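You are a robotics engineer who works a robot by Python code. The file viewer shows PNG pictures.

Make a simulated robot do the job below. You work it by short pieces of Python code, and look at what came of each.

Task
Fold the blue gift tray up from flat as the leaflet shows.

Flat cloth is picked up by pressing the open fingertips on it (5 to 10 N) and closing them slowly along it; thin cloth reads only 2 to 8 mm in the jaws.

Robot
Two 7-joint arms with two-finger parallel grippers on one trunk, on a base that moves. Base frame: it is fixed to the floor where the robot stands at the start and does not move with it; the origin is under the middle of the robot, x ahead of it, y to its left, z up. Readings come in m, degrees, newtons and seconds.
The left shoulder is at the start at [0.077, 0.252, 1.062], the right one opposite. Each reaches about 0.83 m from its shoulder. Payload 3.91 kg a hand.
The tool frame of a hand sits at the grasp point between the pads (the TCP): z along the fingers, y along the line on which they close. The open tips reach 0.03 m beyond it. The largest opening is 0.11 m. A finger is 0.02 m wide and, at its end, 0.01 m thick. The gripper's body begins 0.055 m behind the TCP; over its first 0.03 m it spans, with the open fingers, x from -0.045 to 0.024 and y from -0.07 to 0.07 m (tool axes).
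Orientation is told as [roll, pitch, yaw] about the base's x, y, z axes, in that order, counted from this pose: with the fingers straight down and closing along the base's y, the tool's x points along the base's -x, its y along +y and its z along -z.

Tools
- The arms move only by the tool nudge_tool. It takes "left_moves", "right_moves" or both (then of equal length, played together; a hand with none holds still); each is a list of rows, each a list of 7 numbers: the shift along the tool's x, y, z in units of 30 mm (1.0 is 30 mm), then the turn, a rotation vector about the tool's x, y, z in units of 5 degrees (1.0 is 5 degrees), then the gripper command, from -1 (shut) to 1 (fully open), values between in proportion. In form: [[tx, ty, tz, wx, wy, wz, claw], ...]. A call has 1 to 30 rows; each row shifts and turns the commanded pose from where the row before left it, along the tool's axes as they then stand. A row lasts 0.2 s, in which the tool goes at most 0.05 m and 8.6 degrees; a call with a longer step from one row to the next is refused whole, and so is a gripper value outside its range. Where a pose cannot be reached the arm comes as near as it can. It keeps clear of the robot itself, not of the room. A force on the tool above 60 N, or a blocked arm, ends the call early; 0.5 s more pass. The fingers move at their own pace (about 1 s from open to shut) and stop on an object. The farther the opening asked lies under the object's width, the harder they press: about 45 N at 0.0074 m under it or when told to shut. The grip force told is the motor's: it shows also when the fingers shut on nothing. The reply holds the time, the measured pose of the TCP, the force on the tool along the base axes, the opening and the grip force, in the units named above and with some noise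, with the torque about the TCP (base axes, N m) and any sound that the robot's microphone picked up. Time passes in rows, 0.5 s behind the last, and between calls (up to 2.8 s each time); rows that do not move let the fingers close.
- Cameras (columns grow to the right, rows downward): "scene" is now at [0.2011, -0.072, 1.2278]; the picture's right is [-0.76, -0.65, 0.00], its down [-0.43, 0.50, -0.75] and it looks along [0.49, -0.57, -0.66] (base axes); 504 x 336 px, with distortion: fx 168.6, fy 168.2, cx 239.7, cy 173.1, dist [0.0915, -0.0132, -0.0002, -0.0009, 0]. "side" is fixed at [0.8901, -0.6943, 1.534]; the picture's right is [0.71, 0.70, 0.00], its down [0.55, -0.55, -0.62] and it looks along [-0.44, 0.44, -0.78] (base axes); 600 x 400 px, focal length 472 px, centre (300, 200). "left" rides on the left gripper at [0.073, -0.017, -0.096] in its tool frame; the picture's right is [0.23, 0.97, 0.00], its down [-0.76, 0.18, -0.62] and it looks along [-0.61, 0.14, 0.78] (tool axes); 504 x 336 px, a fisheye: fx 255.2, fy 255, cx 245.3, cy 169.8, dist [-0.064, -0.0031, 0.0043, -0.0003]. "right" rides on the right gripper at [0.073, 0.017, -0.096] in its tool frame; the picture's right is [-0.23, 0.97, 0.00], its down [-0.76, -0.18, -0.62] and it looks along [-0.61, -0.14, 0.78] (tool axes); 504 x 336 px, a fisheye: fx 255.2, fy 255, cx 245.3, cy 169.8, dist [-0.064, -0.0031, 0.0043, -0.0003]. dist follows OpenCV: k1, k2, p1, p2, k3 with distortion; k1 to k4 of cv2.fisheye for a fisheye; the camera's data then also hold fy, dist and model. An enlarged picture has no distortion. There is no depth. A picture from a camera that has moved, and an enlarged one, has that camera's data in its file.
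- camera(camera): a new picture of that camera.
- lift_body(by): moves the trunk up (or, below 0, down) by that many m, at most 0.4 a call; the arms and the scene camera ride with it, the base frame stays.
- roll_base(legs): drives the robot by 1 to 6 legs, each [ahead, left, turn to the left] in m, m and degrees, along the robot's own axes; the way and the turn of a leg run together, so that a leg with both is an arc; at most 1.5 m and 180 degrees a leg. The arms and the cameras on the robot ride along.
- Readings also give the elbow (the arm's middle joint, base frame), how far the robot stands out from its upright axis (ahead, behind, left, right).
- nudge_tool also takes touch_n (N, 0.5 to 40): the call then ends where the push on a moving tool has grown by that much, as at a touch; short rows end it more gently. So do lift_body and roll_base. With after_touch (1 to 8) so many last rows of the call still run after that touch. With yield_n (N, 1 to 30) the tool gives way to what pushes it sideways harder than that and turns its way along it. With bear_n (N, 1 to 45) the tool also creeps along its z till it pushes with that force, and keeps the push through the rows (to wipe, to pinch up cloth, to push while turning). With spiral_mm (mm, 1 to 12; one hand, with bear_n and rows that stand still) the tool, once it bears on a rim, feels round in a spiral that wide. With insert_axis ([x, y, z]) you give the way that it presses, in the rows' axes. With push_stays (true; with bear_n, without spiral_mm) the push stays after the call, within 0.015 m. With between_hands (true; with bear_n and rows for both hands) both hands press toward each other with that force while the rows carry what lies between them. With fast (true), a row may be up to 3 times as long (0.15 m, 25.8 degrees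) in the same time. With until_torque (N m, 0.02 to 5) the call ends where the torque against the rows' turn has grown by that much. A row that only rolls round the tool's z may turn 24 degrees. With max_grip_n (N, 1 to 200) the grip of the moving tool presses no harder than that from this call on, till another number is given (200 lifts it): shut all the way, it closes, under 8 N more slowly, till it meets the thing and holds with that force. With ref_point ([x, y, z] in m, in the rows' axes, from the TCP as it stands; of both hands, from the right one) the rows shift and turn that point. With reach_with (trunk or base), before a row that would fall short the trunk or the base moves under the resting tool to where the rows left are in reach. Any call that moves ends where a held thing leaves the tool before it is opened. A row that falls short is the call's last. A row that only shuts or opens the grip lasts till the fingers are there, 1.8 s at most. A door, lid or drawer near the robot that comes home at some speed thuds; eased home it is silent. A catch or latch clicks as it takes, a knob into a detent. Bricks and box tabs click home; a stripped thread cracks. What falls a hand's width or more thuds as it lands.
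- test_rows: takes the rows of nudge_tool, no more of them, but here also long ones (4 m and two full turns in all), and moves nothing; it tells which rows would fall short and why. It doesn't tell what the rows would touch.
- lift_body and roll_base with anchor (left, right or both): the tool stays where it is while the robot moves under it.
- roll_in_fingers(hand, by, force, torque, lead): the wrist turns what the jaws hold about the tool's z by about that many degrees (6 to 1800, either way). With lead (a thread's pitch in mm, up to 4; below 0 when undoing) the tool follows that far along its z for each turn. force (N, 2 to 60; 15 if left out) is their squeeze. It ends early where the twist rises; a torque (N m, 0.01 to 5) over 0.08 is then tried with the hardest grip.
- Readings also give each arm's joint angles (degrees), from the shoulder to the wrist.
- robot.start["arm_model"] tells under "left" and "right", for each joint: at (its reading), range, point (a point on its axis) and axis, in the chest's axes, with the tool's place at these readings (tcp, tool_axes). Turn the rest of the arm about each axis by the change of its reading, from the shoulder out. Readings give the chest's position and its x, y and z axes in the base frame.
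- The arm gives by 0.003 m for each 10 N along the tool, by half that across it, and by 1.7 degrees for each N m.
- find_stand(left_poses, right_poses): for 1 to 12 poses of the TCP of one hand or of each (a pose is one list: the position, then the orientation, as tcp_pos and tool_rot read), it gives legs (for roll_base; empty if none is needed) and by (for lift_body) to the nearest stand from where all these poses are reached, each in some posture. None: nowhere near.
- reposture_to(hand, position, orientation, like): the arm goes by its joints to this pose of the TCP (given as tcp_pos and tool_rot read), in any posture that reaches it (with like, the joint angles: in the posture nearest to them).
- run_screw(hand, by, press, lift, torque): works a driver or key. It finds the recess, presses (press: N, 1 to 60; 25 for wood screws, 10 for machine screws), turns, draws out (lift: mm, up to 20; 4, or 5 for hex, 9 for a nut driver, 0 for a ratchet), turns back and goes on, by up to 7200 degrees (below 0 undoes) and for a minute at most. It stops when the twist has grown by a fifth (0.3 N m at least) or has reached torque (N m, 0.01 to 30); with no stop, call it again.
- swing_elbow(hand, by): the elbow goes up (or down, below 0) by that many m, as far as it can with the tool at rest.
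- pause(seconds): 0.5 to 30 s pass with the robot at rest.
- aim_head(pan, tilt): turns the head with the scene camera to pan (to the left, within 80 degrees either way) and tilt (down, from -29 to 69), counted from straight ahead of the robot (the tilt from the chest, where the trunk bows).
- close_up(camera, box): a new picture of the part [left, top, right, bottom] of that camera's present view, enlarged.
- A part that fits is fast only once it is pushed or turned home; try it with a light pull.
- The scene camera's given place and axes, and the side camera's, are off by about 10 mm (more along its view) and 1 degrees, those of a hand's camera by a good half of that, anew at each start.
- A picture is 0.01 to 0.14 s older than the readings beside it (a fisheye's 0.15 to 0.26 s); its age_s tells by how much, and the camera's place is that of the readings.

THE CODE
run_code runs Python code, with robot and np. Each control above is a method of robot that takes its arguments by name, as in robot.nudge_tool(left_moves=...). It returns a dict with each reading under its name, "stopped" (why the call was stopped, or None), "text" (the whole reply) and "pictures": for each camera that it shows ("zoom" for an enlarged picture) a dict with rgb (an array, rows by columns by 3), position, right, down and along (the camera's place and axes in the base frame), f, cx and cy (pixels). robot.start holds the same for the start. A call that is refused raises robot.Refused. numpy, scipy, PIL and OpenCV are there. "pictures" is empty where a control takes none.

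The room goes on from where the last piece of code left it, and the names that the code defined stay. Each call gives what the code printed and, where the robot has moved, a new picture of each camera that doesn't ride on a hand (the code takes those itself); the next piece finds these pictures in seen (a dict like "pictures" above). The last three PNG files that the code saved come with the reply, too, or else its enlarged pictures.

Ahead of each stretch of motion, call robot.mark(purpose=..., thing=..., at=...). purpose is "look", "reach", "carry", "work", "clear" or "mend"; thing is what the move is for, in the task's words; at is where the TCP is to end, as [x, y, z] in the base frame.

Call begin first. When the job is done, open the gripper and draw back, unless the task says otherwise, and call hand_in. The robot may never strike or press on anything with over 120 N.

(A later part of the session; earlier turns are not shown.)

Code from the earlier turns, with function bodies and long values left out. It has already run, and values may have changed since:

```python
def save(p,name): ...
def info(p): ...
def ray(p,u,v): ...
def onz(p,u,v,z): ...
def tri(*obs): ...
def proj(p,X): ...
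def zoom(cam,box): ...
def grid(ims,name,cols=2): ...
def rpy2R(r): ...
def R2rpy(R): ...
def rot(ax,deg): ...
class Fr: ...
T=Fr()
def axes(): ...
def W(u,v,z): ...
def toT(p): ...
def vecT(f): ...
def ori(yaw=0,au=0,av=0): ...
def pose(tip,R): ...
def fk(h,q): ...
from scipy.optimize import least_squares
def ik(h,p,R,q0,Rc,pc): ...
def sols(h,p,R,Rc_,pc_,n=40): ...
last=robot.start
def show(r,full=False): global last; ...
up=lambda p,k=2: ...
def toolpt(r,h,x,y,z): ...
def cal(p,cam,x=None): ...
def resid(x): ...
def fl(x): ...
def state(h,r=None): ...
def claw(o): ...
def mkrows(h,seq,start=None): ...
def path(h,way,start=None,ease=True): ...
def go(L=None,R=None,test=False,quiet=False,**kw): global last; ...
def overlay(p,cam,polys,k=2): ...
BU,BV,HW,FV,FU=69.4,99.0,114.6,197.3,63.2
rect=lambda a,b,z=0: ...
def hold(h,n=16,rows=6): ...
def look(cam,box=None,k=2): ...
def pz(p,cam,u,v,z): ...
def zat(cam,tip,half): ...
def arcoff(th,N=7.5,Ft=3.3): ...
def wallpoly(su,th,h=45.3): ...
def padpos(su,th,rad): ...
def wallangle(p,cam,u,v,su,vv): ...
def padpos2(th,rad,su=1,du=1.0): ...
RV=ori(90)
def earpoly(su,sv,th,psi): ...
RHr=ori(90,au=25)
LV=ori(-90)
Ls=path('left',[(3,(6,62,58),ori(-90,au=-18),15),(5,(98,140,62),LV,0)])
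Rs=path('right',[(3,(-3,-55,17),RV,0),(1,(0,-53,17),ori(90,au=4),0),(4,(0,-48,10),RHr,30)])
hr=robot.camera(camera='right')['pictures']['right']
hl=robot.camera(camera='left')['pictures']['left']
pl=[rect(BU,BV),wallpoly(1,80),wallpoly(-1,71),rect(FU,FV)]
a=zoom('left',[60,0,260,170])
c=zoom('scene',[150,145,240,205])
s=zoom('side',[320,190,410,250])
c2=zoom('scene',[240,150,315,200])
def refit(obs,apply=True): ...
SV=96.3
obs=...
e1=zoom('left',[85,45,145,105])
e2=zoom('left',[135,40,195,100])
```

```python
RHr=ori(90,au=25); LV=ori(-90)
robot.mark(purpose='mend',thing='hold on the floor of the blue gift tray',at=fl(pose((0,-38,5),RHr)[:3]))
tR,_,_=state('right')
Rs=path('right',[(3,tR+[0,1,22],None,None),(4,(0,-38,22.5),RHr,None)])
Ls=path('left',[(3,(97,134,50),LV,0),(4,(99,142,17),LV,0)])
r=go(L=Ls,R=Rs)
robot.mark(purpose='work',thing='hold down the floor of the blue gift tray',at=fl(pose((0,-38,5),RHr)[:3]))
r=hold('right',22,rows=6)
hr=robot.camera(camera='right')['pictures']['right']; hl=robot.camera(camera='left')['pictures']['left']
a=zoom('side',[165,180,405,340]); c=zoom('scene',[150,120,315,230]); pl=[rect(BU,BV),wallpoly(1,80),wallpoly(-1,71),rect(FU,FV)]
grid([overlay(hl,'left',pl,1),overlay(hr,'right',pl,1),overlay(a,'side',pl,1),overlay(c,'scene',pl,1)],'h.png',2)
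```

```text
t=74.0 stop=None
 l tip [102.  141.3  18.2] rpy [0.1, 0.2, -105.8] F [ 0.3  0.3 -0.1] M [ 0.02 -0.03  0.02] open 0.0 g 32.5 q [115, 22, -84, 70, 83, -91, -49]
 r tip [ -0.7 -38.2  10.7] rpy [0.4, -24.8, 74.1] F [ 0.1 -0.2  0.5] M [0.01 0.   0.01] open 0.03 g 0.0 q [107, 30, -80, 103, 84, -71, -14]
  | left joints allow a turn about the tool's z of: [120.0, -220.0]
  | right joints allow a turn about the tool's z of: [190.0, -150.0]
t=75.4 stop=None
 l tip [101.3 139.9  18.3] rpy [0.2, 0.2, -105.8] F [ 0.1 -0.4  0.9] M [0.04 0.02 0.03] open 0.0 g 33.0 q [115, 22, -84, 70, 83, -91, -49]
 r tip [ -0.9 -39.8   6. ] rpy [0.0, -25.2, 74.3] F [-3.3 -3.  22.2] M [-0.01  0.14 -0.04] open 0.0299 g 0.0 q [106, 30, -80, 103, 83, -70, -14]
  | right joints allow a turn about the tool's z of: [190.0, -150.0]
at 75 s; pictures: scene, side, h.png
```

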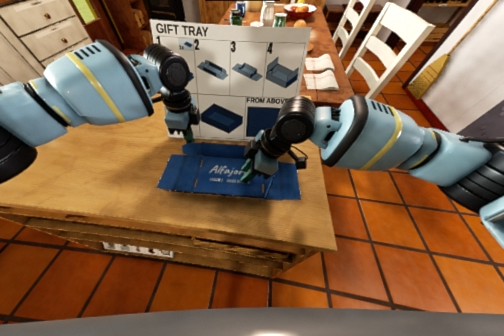

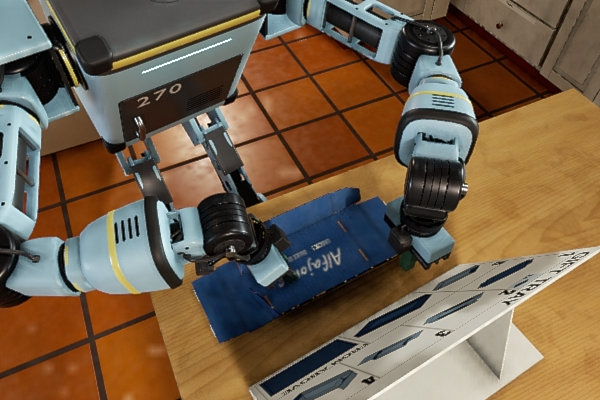

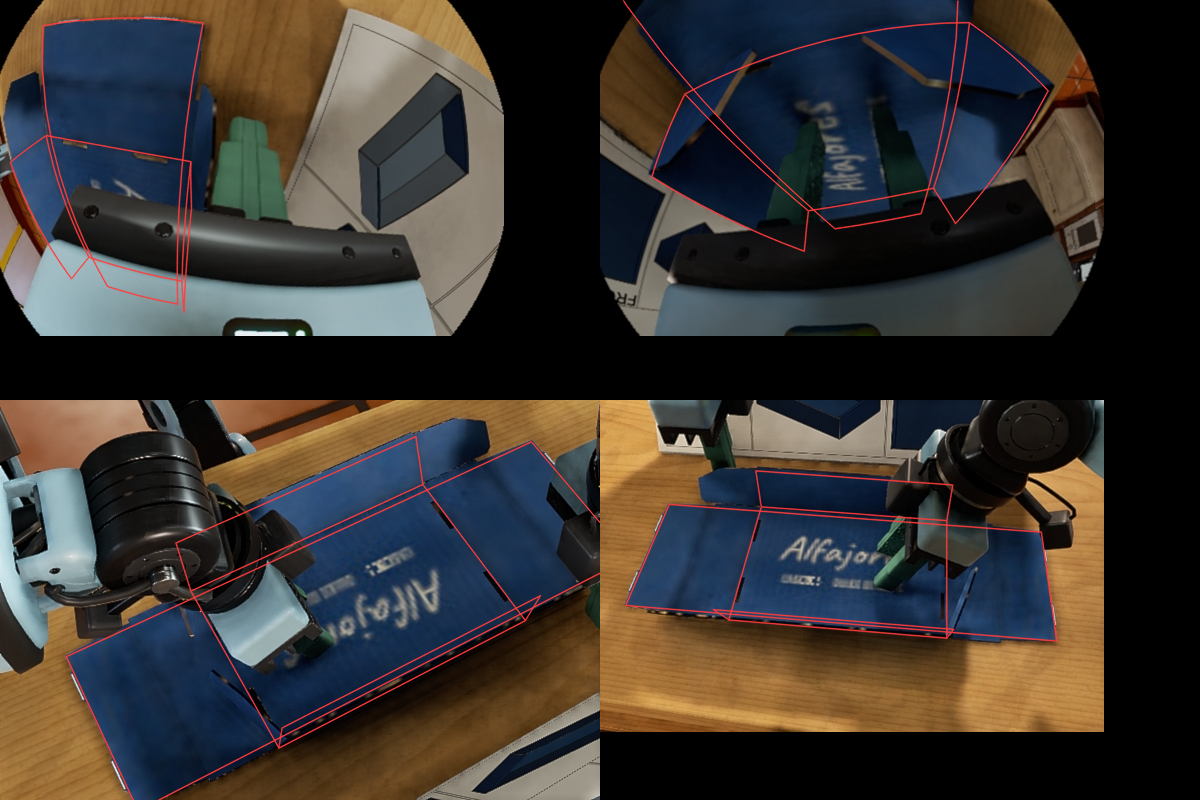

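```python
robot.mark(purpose='work',thing='fold in the far left ear',at=fl(pose((43,76,14),LV)[:3]))
r=go(L=path('left',[(2,(73,143,15),LV,None),(2,(52,128,14),None,None),(2,(33,110,14),None,None),(2,(31,91,14),None,None),(2,(43.5,76,14),None,None)]))
robot.mark(purpose='work',thing='fold in the near left ear',at=fl(pose((-46,76,14),LV)[:3]))
r=go(L=path('left',[(2,(30,100,15),None,None),(2,(8,145,16),None,None),(3,(-62,183,16),None,None),(2,(-102,174,15),None,None),(1,(-99,158,15),None,None),
   (2,(-77,143,15),None,None),(2,(-56,128,14),None,None),(2,(-36,110,14),None,None),(2,(-34,91,14),None,None),(2,(-46.5,75,14),None,None)]))
hr=robot.camera(camera='right')['pictures']['right']; hl=robot.camera(camera='left')['pictures']['left']
a=zoom('side',[165,180,405,340]); c=zoom('scene',[150,120,315,230]); pl=[rect(FU,FV),earpoly(1,1,79,78),earpoly(-1,1,62,150)]
grid([overlay(hl,'left',pl,1),overlay(hr,'right',pl,1),overlay(a,'side',pl,1),overlay(c,'scene',pl,1)],'h.png',2)
```

```text
t=78.6 stop=None
 l tip [43.3 74.7 13.7] rpy [0.0, -0.3, -105.7] F [-0.1  0.4  0.2] M [-0.02  0.01  0.01] open 0.0 g 33.5 q [115, 22, -84, 85, 83, -92, -33]
 r tip [ -0.8 -39.7   6. ] rpy [0.0, -25.2, 74.3] F [-3.3 -2.7 22.4] M [0.04 0.12 0.  ] open 0.0299 g 0.1 q [106, 30, -80, 103, 83, -70, -14]
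  | left joints allow a turn about the tool's z of: [130.0, -210.0]
t=83.0 stop=None
 l tip [-47.8  77.   12.5] rpy [0.1, -0.3, -105.7] F [0.3 0.4 0.6] M [-0.01 -0.03 -0.04] open 0.0 g 32.8 q [113, 30, -84, 108, 83, -93, -18]
 r tip [ -0.6 -39.6   6. ] rpy [-0.1, -25.4, 74.4] F [-3.3 -2.5 21.9] M [ 0.03  0.1  -0.02] open 0.0299 g 0.0 q [106, 30, -80, 103, 83, -70, -14]
  | left joints allow a turn about the tool's z of: [150.0, -190.0]
at 83 s; pictures: scene, side, h.png
```

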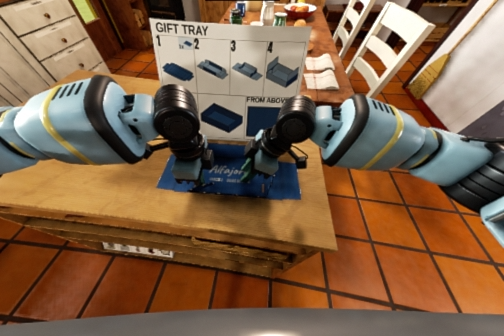

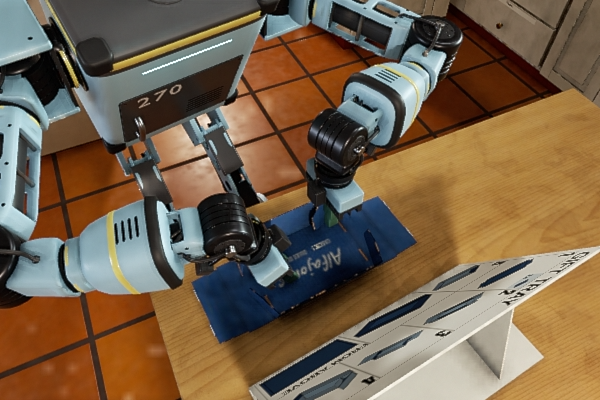

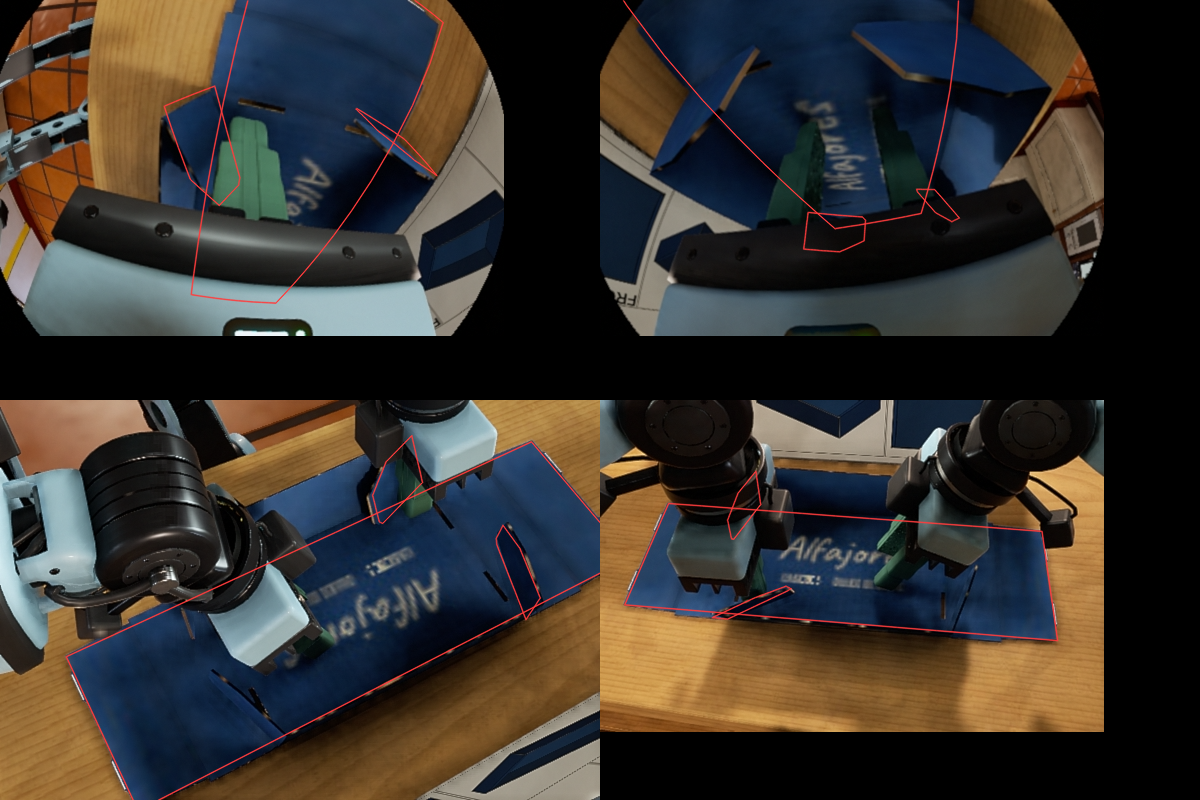

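```python
LE=ori(0,au=-1.6)
robot.mark(purpose='reach',thing='edge of the left end flap',at=fl(pose((0,142,1),LE)[:3]))
Ls=path('left',[(2,(-35,98,19),ori(-82),0),(3,(-22,128,56),ori(-59),0),(4,(-4,143,64),ori(-29),70),(3,(0,147,57),ori(-7,au=-1.2),110),(5,(0,147,4.5),LE,110)])
print(np.round([np.linalg.norm(x[3:6])*5 for x in mkrows('left',Ls)],1)); go(L=Ls,test=True)
r=go(L=Ls)
t0,Rr,_=state('left')
r=go(L=[(t0,Rr,110)]*5,bear_n=3.0,push_stays=True)
hl=robot.camera(camera='left')['pictures']['left']
c=zat('left',(0,200,0),40); a=zoom('side',[290,160,440,260]); s=zat('scene',(0,200,5),15)
grid([hl,c,a,s],'h.png',2)
```

```text
[2.7 5.3 6.6 8.2 8.2 7.6 7.5 7.5 7.4 8.4 8.4 5.2 2.3 1.9 1.5 0.9 0.3]
every row is in reach
t=86.8 stop=None
 l tip [  1.3 147.1   6.1] rpy [-1.1, 0.0, -15.7] F [ 0.2 -0.3 -0.2] M [ 0.03 -0.   -0.01] open 0.11 g 0.1 q [112, 36, -83, 99, 83, -92, 56]
 r tip [ -0.7 -39.5   6. ] rpy [-0.1, -25.4, 74.4] F [-3.2 -2.  22.3] M [0.01 0.1  0.03] open 0.0299 g 0.1 q [106, 30, -80, 103, 83, -70, -14]
  | left joints allow a turn about the tool's z of: [220.0, -120.0]
t=88.0 stop=None
 l tip [  1.3 147.3   0.3] rpy [-1.0, 0.0, -15.7] F [ 0.1 -0.1  3.1] M [ 0.16  0.03 -0.02] open 0.11 g 0.0 q [112, 36, -83, 99, 82, -91, 56]
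 r tip [ -0.6 -39.5   6. ] rpy [-0.1, -25.4, 74.4] F [-2.6 -1.9 21.4] M [-0.    0.08  0.  ] open 0.03 g 0.1 q [106, 30, -80, 103, 83, -70, -14]
  | left joints allow a turn about the tool's z of: [220.0, -120.0]
at 88 s; pictures: scene, side, h.png
```

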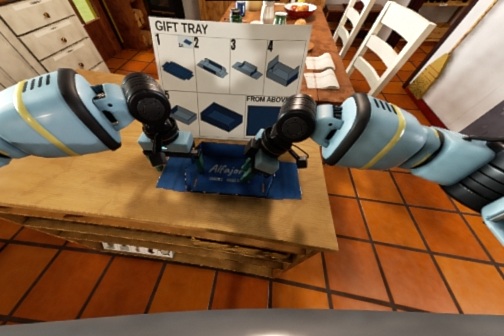

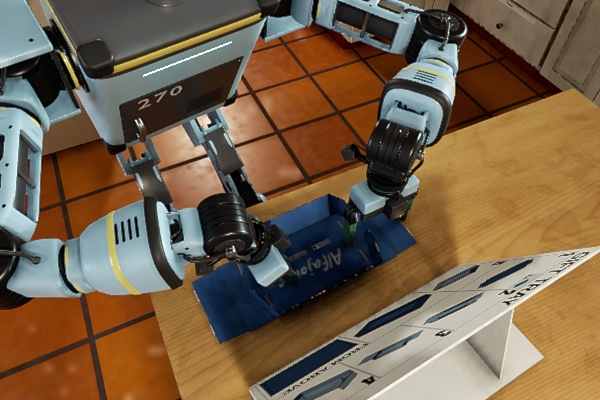

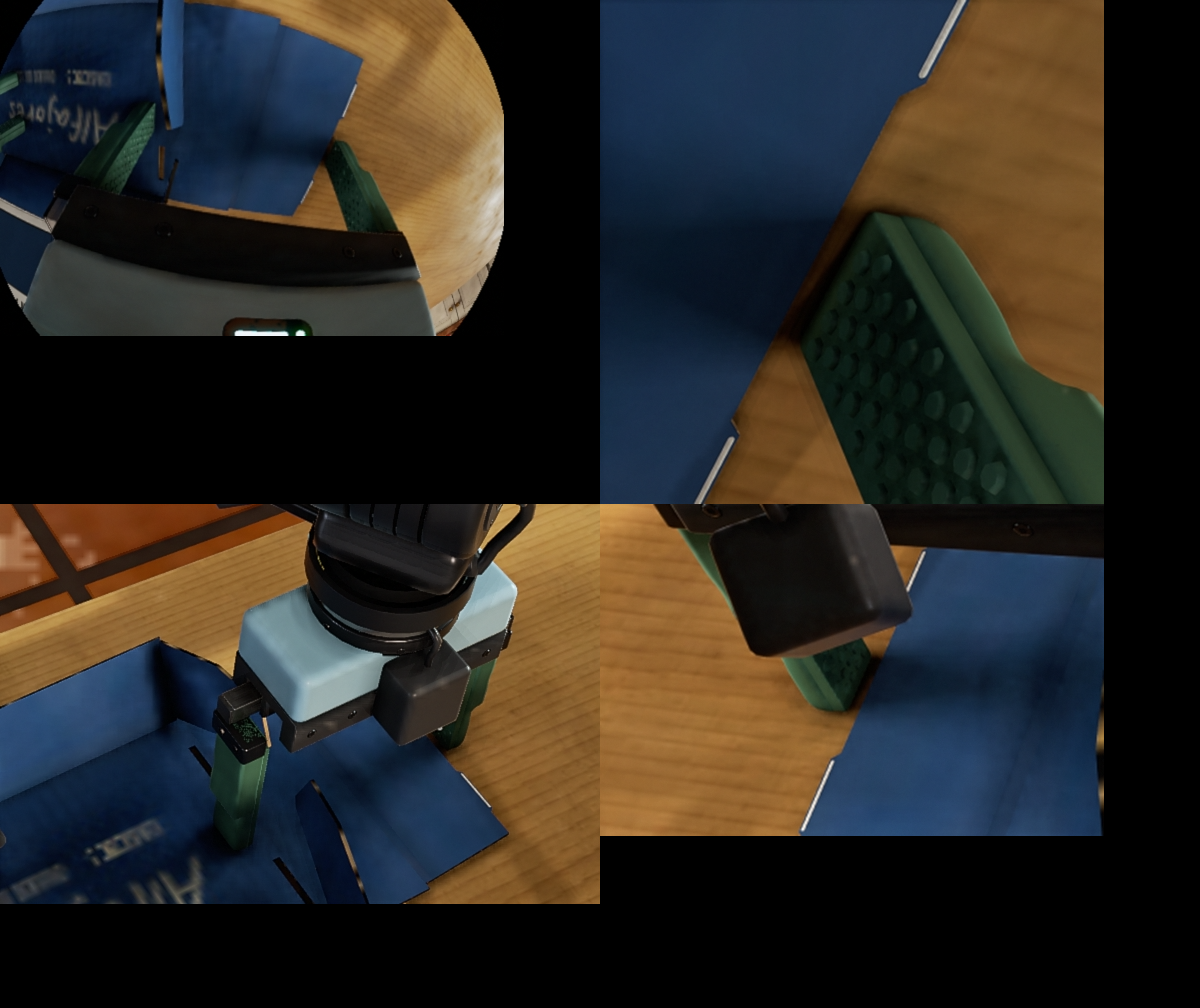

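```python
pa,pb=pz(c,'left',272,214,-0.5),pz(c,'left',202,343,-0.5); ea,eb=pz(c,'left',240,214,0.8),pz(c,'left',176,343,0.8)
print(pa,pb,ea,eb); gap=(pa[1]+pb[1]-ea[1]-eb[1])/2; print('gap',gap)
t0,Rr,_=state('left')
robot.mark(purpose='work',thing='raise the left end wall',at=fl(pose((0,139,20),LE)[:3]))
d=gap+2.6
r=go(L=path('left',[(4,t0+[0,-d,0],None,None),(2,t0+[0,-d,-5.5],None,None)]))
a0=zat('left',(0,198,0),25); s0=zat('scene',(0,198,3),8)
t1,Rr,_=state('left'); tE0=t1.copy()
seq=[(t1+[0,-0.2-max(z,0)**2/140,z+7.0],Rr,110) for z in (-2,2,8,15,21)]
r=go(L=seq)
hl=robot.camera(camera='left')['pictures']['left']
c=zat('left',(0,194,20),25); a=zoom('side',[290,160,440,260]); s=zat('scene',(0,170,10),25)
grid([a0,s0,hl,c,a,s],'h.png',3)
```

```text
[ -7.4915 201.8201  -0.5   ] [ 11.1879 201.737   -0.5   ] [ -7.2908 197.6748   0.8   ] [ 11.1069 198.03     0.8   ]
gap 3.9261970694893478
t=89.5 stop=None
 l tip [  1.1 142.6   1.5] rpy [-0.9, -0.1, -15.8] F [-3.1  6.2 16.4] M [ 0.22  0.14 -0.05] open 0.11 g 0.0 q [112, 36, -83, 99, 82, -92, 57]
 r tip [ -0.6 -39.6   6. ] rpy [-0.2, -25.3, 74.4] F [-0.6 -2.  20.4] M [0.04 0.11 0.03] open 0.03 g 0.1 q [106, 30, -80, 103, 83, -70, -14]
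  | left joints allow a turn about the tool's z of: [230.0, -120.0]
t=90.9 stop=None
 l tip [  1.7 135.4  22. ] rpy [-1.2, 0.0, -15.8] F [ 0.7 -0.1 -0.1] M [-0.03  0.03  0.  ] open 0.11 g 0.1 q [113, 35, -81, 99, 84, -94, 58]
 r tip [ -0.6 -39.5   6. ] rpy [-0.1, -25.4, 74.4] F [-2.3 -2.5 21.4] M [-0.04  0.11  0.  ] open 0.03 g 0.1 q [106, 30, -80, 103, 83, -70, -14]
  | left joints allow a turn about the tool's z of: [230.0, -110.0]
at 91 s; pictures: scene, side, h.png
```

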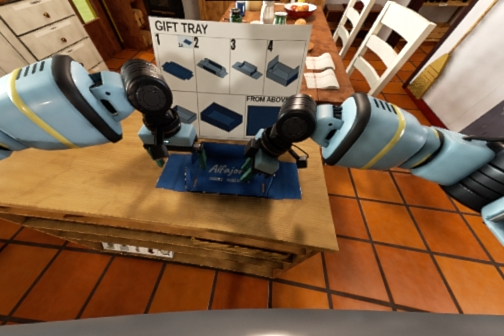

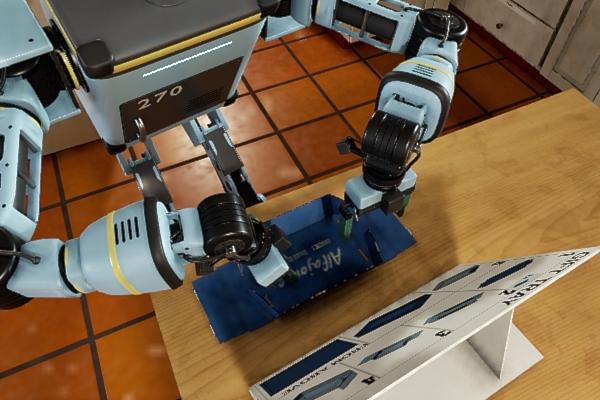

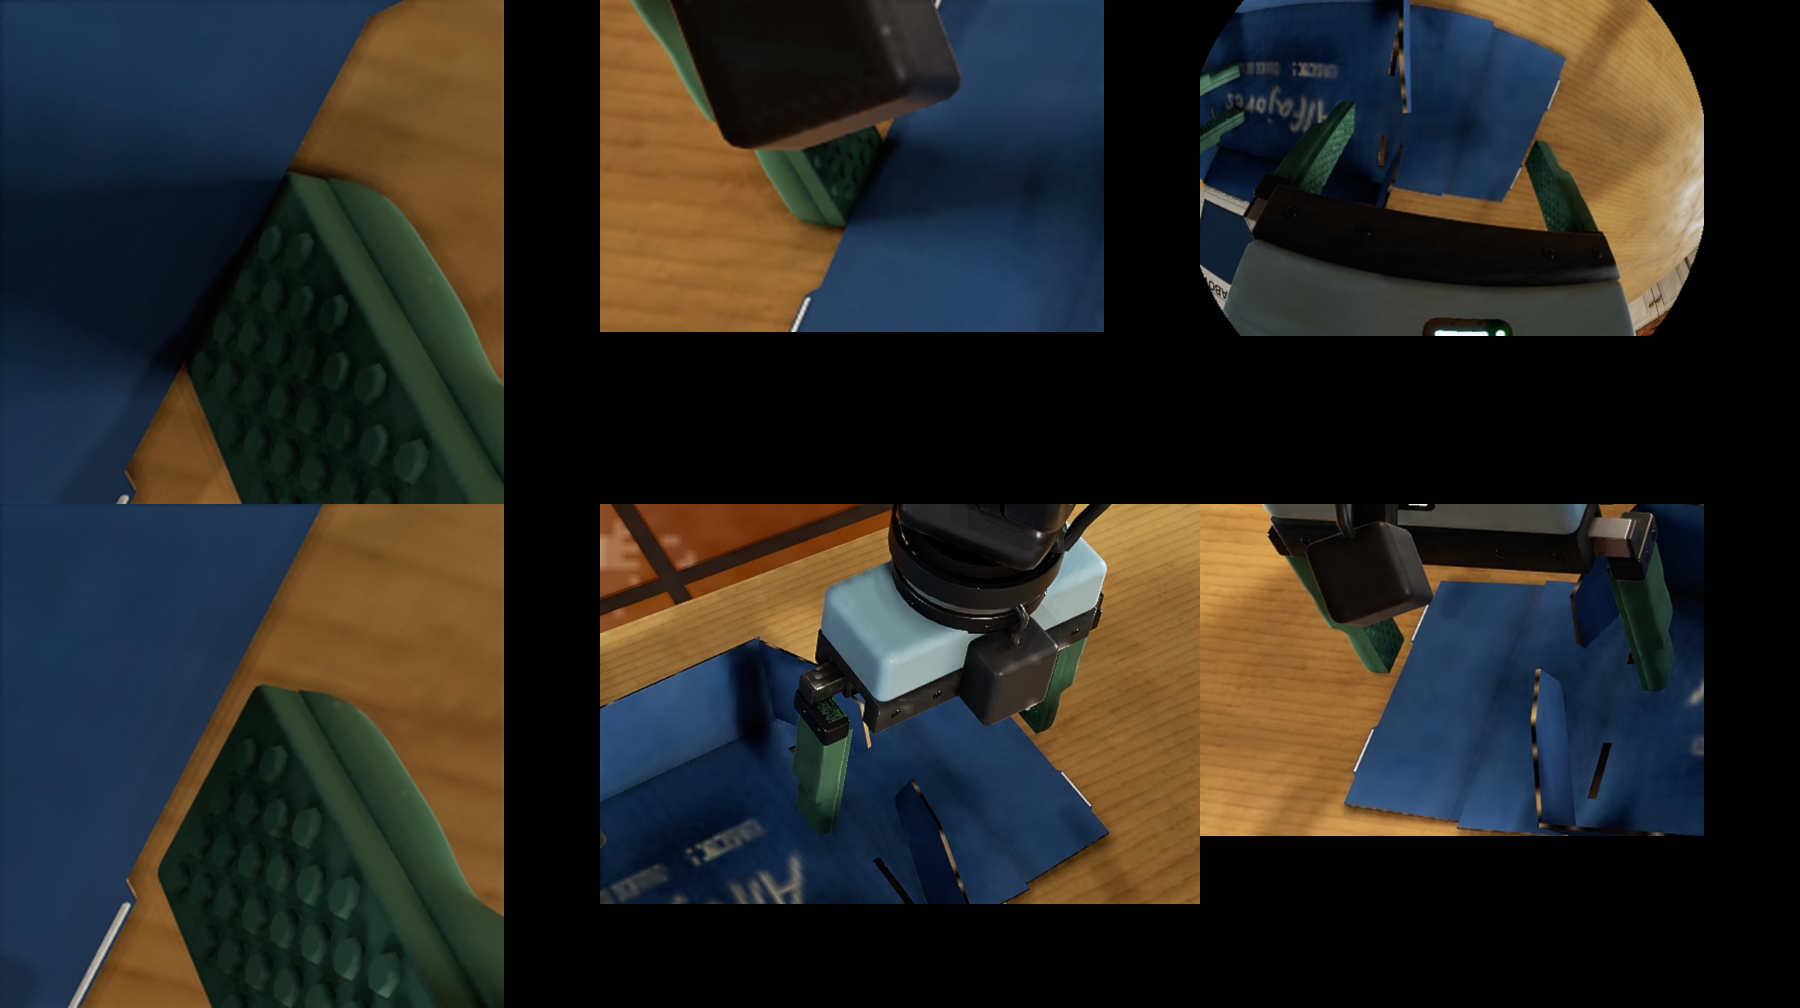

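```python
s1=zoom('side',[395,222,431,246]); s2=zat('scene',(-55,190,0),8); s3=zat('scene',(0,190,18),8); s4=zat('left',(-55,190,0),25)
s5=zat('right',(0,85,25),22); s6=zat('scene',(0,78,25),8)
pl=[rect(FU,FV,0)]
grid([overlay(s1,'side',pl,1),overlay(s2,'scene',pl,1),s3,overlay(s4,'left',pl,1),s5,s6],'h.png',3)
```

```text
at 91 s; pictures: h.png
```

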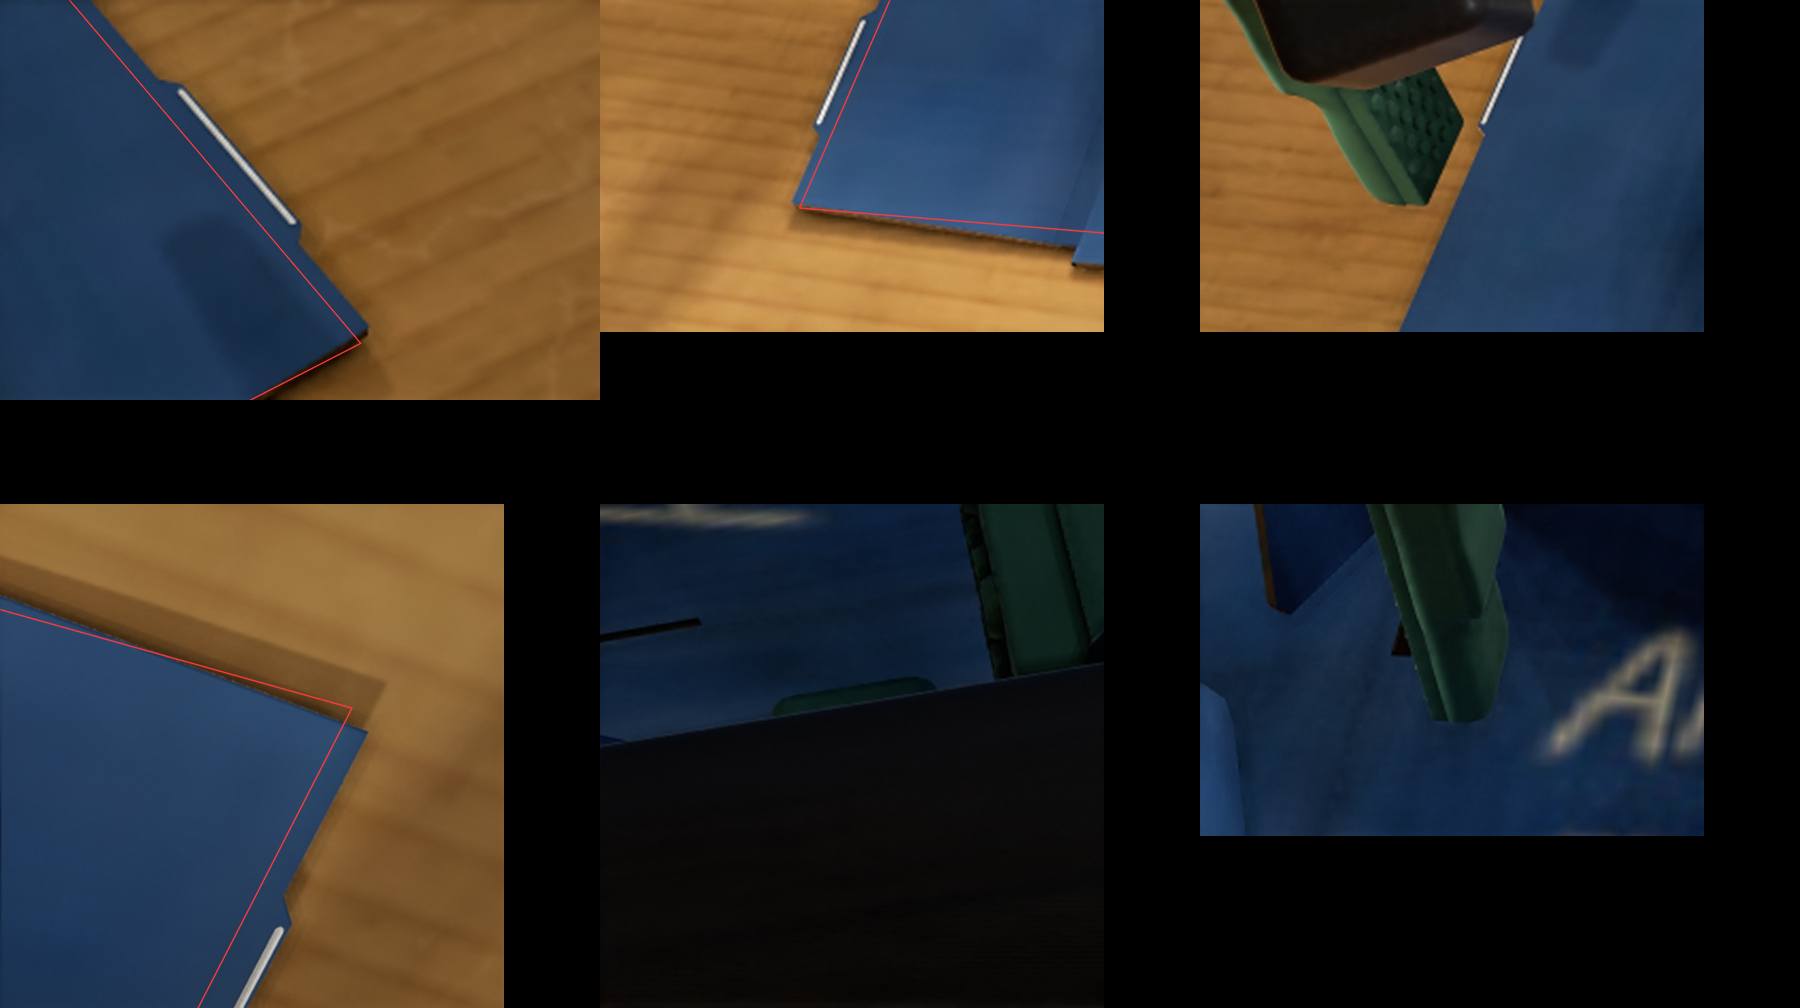

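```python
X,e=tri((cal(s2,'scene'),194,202),(cal(s4,'left'),368,229)); print(toT(X),e, pz(s1,'side',368,327,2.5), pz(s2,'scene',476,246,0),pz(s2,'scene',194,202,2.5))
robot.mark(purpose='mend',thing='edge of the left end flap',at=fl(pose((0,140,1),LE)[:3]))
r=go(L=path('left',[(2,(0.5,144.5,15),LE,None),(3,(0,146.5,3.0),LE,None)]))
t0,Rr,_=state('left')
r=go(L=[(t0,Rr,110)]*4,bear_n=2.0,push_stays=True)
t0,Rr,_=state('left')
r=go(L=path('left',[(4,(t0[0],139.4,t0[2]),None,None),(1,None,None,None)]))
a0=zat('left',(0,198,0),25); s0=zat('scene',(-20,190,3),14)
grid([a0,s0],'h.png',2)
```

```text
[-61.6898 199.6423  -0.9131] [0.0005, 0.0005] [ 62.9895 197.971    2.5   ] [-66.1828 148.7214   0.    ] [-63.6324 197.0317   2.5   ]
t=92.4 stop=None
 l tip [ -1.2 147.3   2.5] rpy [-1.7, 0.0, -15.4] F [0.3 0.6 0.1] M [-0.01  0.01  0.01] open 0.11 g 0.0 q [111, 37, -82, 100, 82, -91, 57]
 r tip [ -0.6 -39.5   6. ] rpy [-0.1, -25.4, 74.4] F [-2.9 -1.6 21.9] M [-0.02  0.09  0.03] open 0.03 g 0.2 q [106, 30, -80, 103, 83, -70, -14]
  | left joints allow a turn about the tool's z of: [220.0, -110.0]
t=93.3 stop=None
 l tip [ -2.  146.4   2.4] rpy [-1.6, -0.1, -15.4] F [-1.1  1.3  2.3] M [ 0.18 -0.    0.01] open 0.11 g 0.0 q [111, 37, -82, 100, 82, -91, 57]
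 r tip [ -0.6 -39.5   6. ] rpy [-0.1, -25.4, 74.4] F [-2.4 -0.8 21.9] M [0.01 0.13 0.02] open 0.03 g 0.1 q [106, 30, -80, 103, 83, -70, -14]
  | left joints allow a turn about the tool's z of: [220.0, -110.0]
t=94.4 stop=None
 l tip [ -1.  143.9   1.6] rpy [-1.0, 0.0, -15.2] F [-2.5  5.4  1.8] M [0.38 0.06 0.11] open 0.11 g 0.3 q [111, 36, -83, 99, 82, -91, 58]
 r tip [ -0.6 -39.4   6. ] rpy [-0.1, -25.3, 74.4] F [-2.  -4.6 22.2] M [0.01 0.12 0.02] open 0.03 g 0.1 q [106, 30, -80, 103, 83, -70, -14]
  | left joints allow a turn about the tool's z of: [230.0, -110.0]
at 94 s; pictures: scene, side, h.png
```

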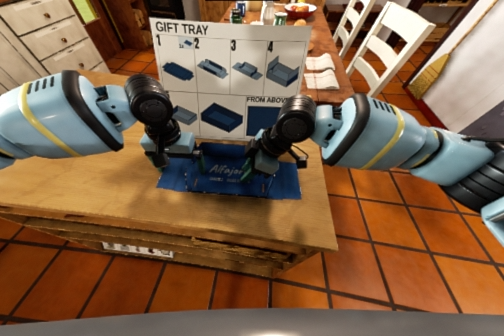

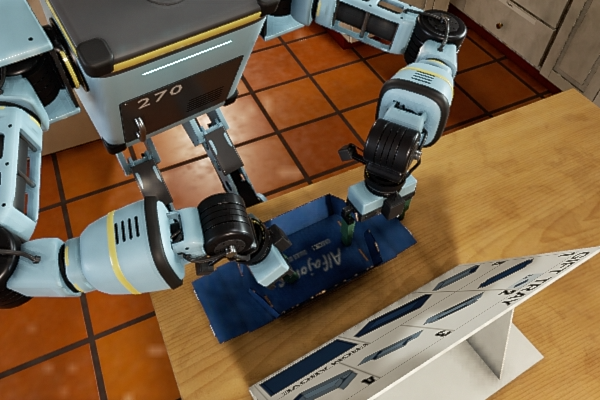

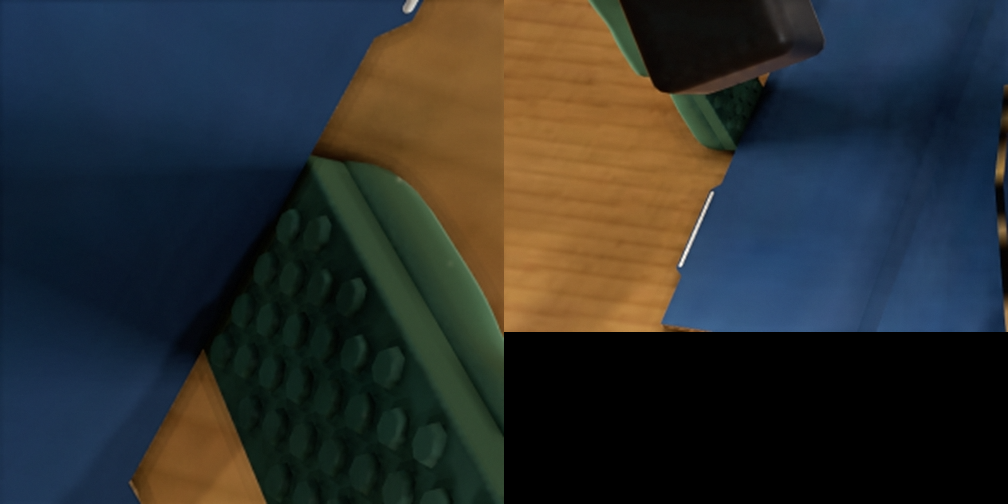

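```python
robot.mark(purpose='work',thing='raise the left end wall',at=fl(pose((0,139,20),LE)[:3]))
t1,Rr,_=state('left'); tE0=t1.copy()
seq=[(t1+[0,-0.6,-0.7],Rr,110)]+[(t1+[0,-0.8-max(z,0)**2/140,z+1.0],Rr,110) for z in (2,7,14,21)]
r=go(L=seq)
hl=robot.camera(camera='left')['pictures']['left']
c=zat('left',(0,194,20),25); a=zoom('side',[290,160,440,260]); s=zat('scene',(0,170,10),25)
grid([hl,c,a,s],'h.png',2)
```

```text
t=95.7 stop=None
 l tip [ -1.5 139.9  20.9] rpy [-1.3, 0.1, -15.1] F [-0.3  4.4 -0.4] M [0.17 0.03 0.01] open 0.11 g 0.0 q [113, 36, -81, 100, 84, -93, 58]
 r tip [ -0.5 -39.5   6. ] rpy [-0.1, -25.3, 74.4] F [-2.8 -2.2 21.9] M [0.01 0.1  0.02] open 0.03 g 0.1 q [106, 30, -80, 103, 83, -70, -14]
  | left joints allow a turn about the tool's z of: [230.0, -110.0]
at 96 s; pictures: scene, side, h.png
```

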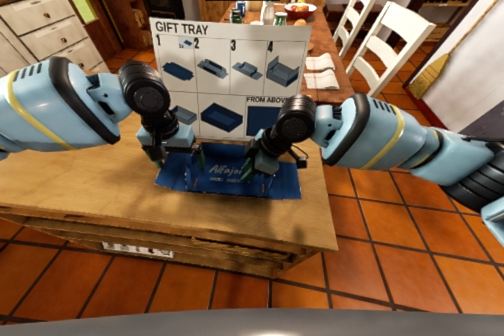

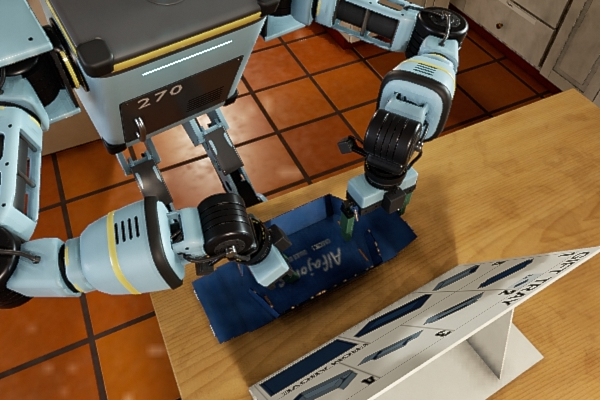

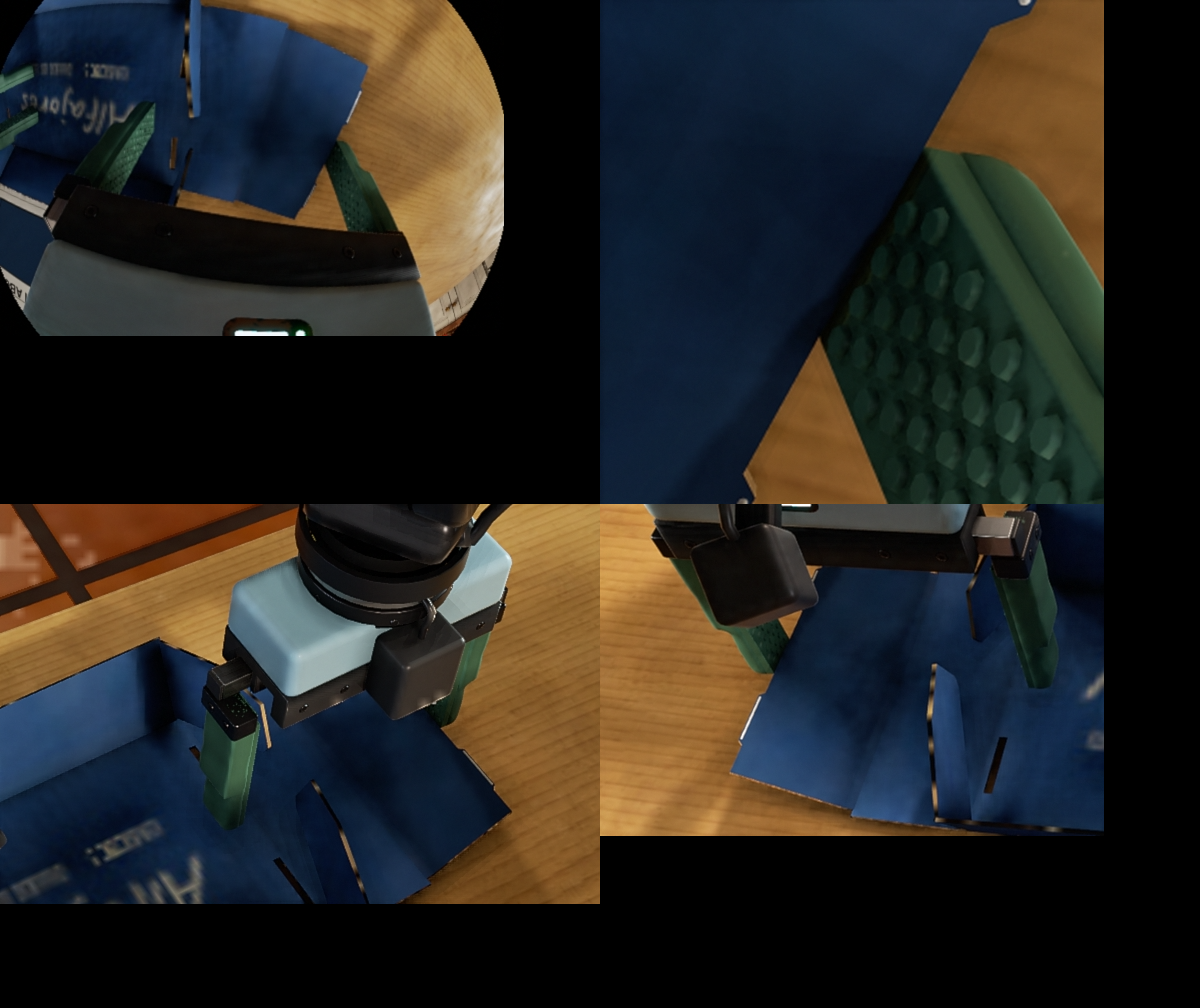

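```python
LO,LI=49.2,49.1
def chain(al,be,d=LI):
    "outward distance from the floor crease, and height, of a point d along the inner wall"
    a=np.radians(al); g=np.radians(al+be); return np.array([LO*np.cos(a)+d*np.cos(g),LO*np.sin(a)+d*np.sin(g)])
def centre(sv,xz,tau,yoff,u=0):
    "tip centre when the point yoff (outward, along the closing line) of the tip plane is at xz"
    t=np.radians(tau); return np.array([u,sv*(BV+xz[0]-yoff*np.cos(t)),xz[1]+yoff*np.sin(t)])
def oriE(sv,tau): return ori(0,au=-sv*tau)
t1,Rr,_=state('left')
x_now=t1[1]+55-BV; z_now=t1[2]-55*np.sin(np.radians(1.3)); print(x_now,z_now,chain(5,14))
off=np.array([x_now,z_now])-chain(5,14)
dR=Rr@oriE(1,1.3).T
plan=[(6.5,21,1.3),(8.5,28,2),(10.5,34,5),(12.5,38,11),(14.5,41,18),(17,44,25),(20,46,31),(24,47,35)]
seq=[(centre(1,chain(al,be)+off,tau,55,u=t1[0]),dR@oriE(1,tau),110) for al,be,tau in plan]
robot.mark(purpose='work',thing='raise the left end wall',at=fl(pose(seq[-1][0],seq[-1][1])[:3]))
go(L=seq,test=True)
r=go(L=seq)
def flappoly(sv,al,be):
    B=chain(al,0,0); Tp=chain(al,be)
    P=lambda u,q:(u,sv*(BV+q[0]),q[1])
    return [[P(-68,(0,0)),P(-68,B),P(68,B),P(68,(0,0))],[P(-63,B),P(-63,Tp),P(63,Tp),P(63,B)]]
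def views(sv,al,be):
    h='left' if sv>0 else 'right'; pl=flappoly(sv,al,be)
    hl=robot.camera(camera=h)['pictures'][h]; a=zat('side',(0,sv*110,40),60); s=zat('scene',(0,sv*110,40),35); h2=zat(h,(0,sv*110,40),110)
    grid([overlay(h2,h,pl,1),hl,overlay(a,'side',pl,1),overlay(s,'scene',pl,1)],'h.png',2); return h2,a,s
V=views(1,24,47)
```

```text
95.86888492683153 19.693086556572105 [95.4377 20.2735]
every row is in reach
t=97.9 stop=None
 l tip [ -2.7 112.1 101.2] rpy [-35.4, 0.0, -15.6] F [ 0.9  1.2 -0.2] M [ 0.02 -0.03 -0.06] open 0.11 g 0.0 q [106, 45, -65, 100, 105, -79, 46]
 r tip [ -0.5 -39.5   6. ] rpy [-0.1, -25.4, 74.4] F [-2.  -2.  21.9] M [0.02 0.11 0.03] open 0.03 g 0.1 q [106, 30, -80, 103, 83, -70, -14]
  | left joints allow a turn about the tool's z of: [220.0, -130.0]
at 98 s; pictures: scene, side, h.png
```

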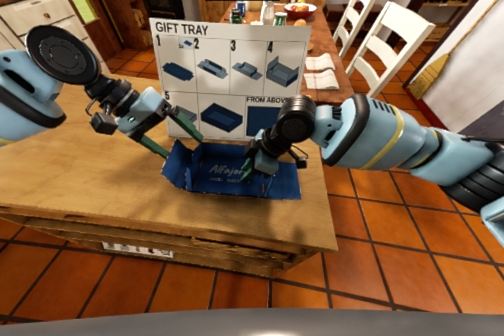

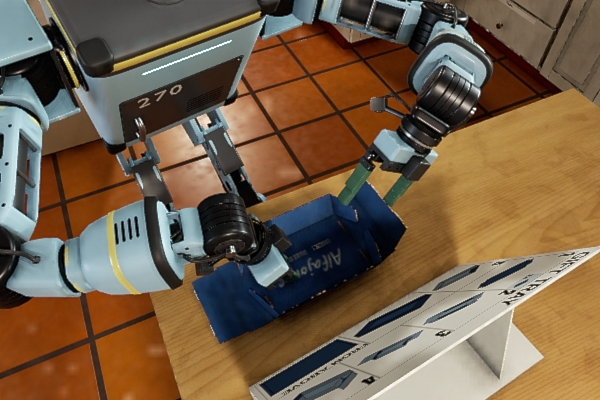

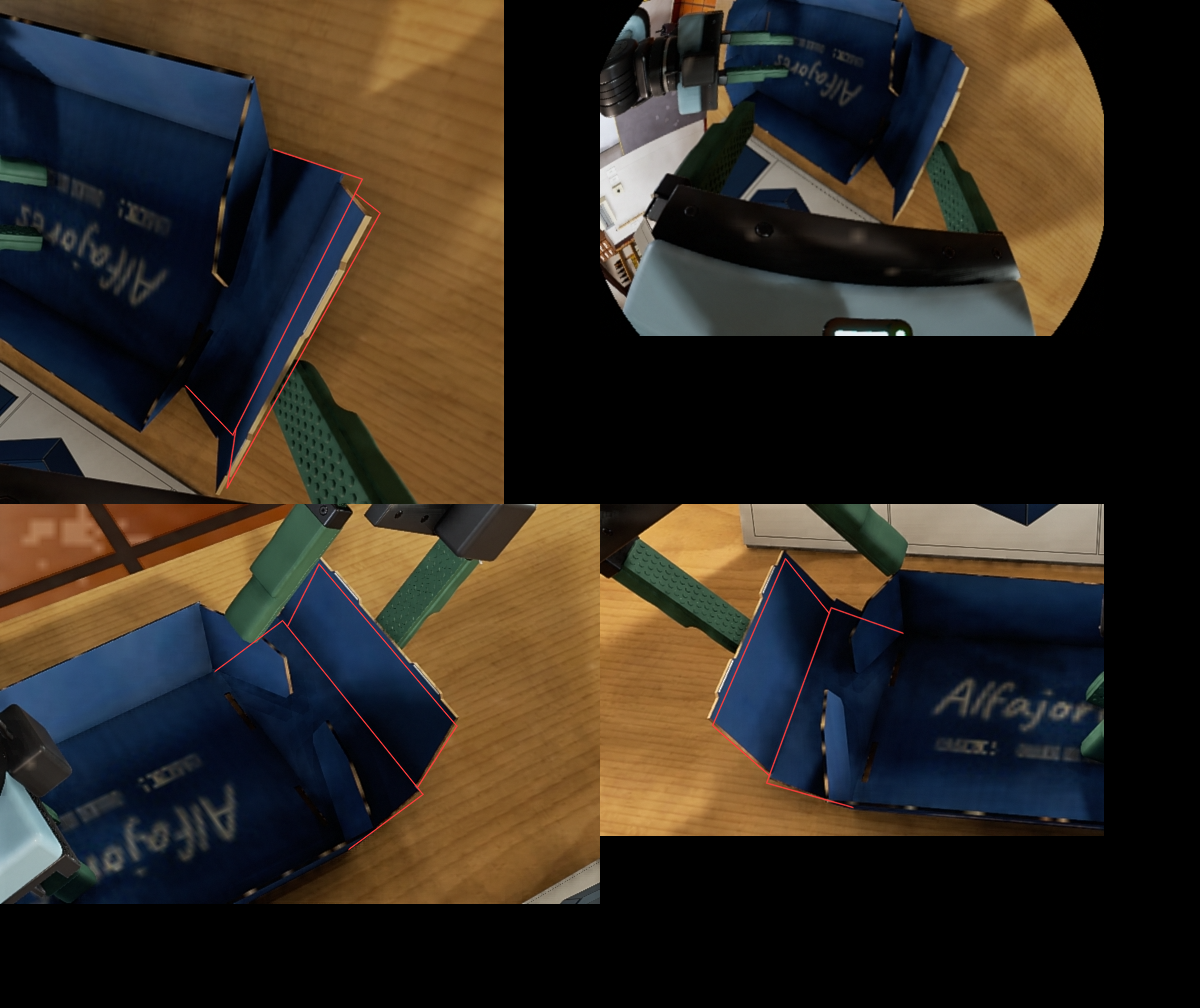

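```python
t1,Rr,_=state('left'); tau=35.4
xz_now=np.array([t1[1]+55*np.cos(np.radians(tau))-BV,t1[2]-55*np.sin(np.radians(tau))]); print(xz_now,chain(28,42))
plan=[(31,44,48.5),(37,46,47.5),(45,47,46.5),(54,48,46),(63,48,46),(72,48,46),(80,48,46),(87,48,46),(91,48,46)]
seq=[(centre(1,chain(al,be,d),tau,55,u=-1),Rr,110) for al,be,d in plan]
robot.mark(purpose='work',thing='raise the left end wall',at=fl(pose(seq[-1][0],seq[-1][1])[:3]))
go(L=seq,test=True)
r=go(L=seq)
V=views(1,90,50)
```

```text
[57.9528 69.3188] [60.2342 69.2369]
every row is in reach
t=100.1 stop=None
 l tip [  0.1  18.7 109.9] rpy [-35.2, 0.1, -15.5] F [-0.2  1.4  0.9] M [0.06 0.02 0.01] open 0.11 g 0.0 q [109, 34, -68, 100, 100, -76, 58]
 r tip [ -0.5 -39.5   6. ] rpy [-0.1, -25.4, 74.4] F [-1.8 -3.2 21.9] M [0.   0.1  0.03] open 0.03 g 0.0 q [106, 30, -80, 103, 83, -70, -14]
  | left joints allow a turn about the tool's z of: [230.0, -120.0]
at 100 s; pictures: scene, side, h.png
```

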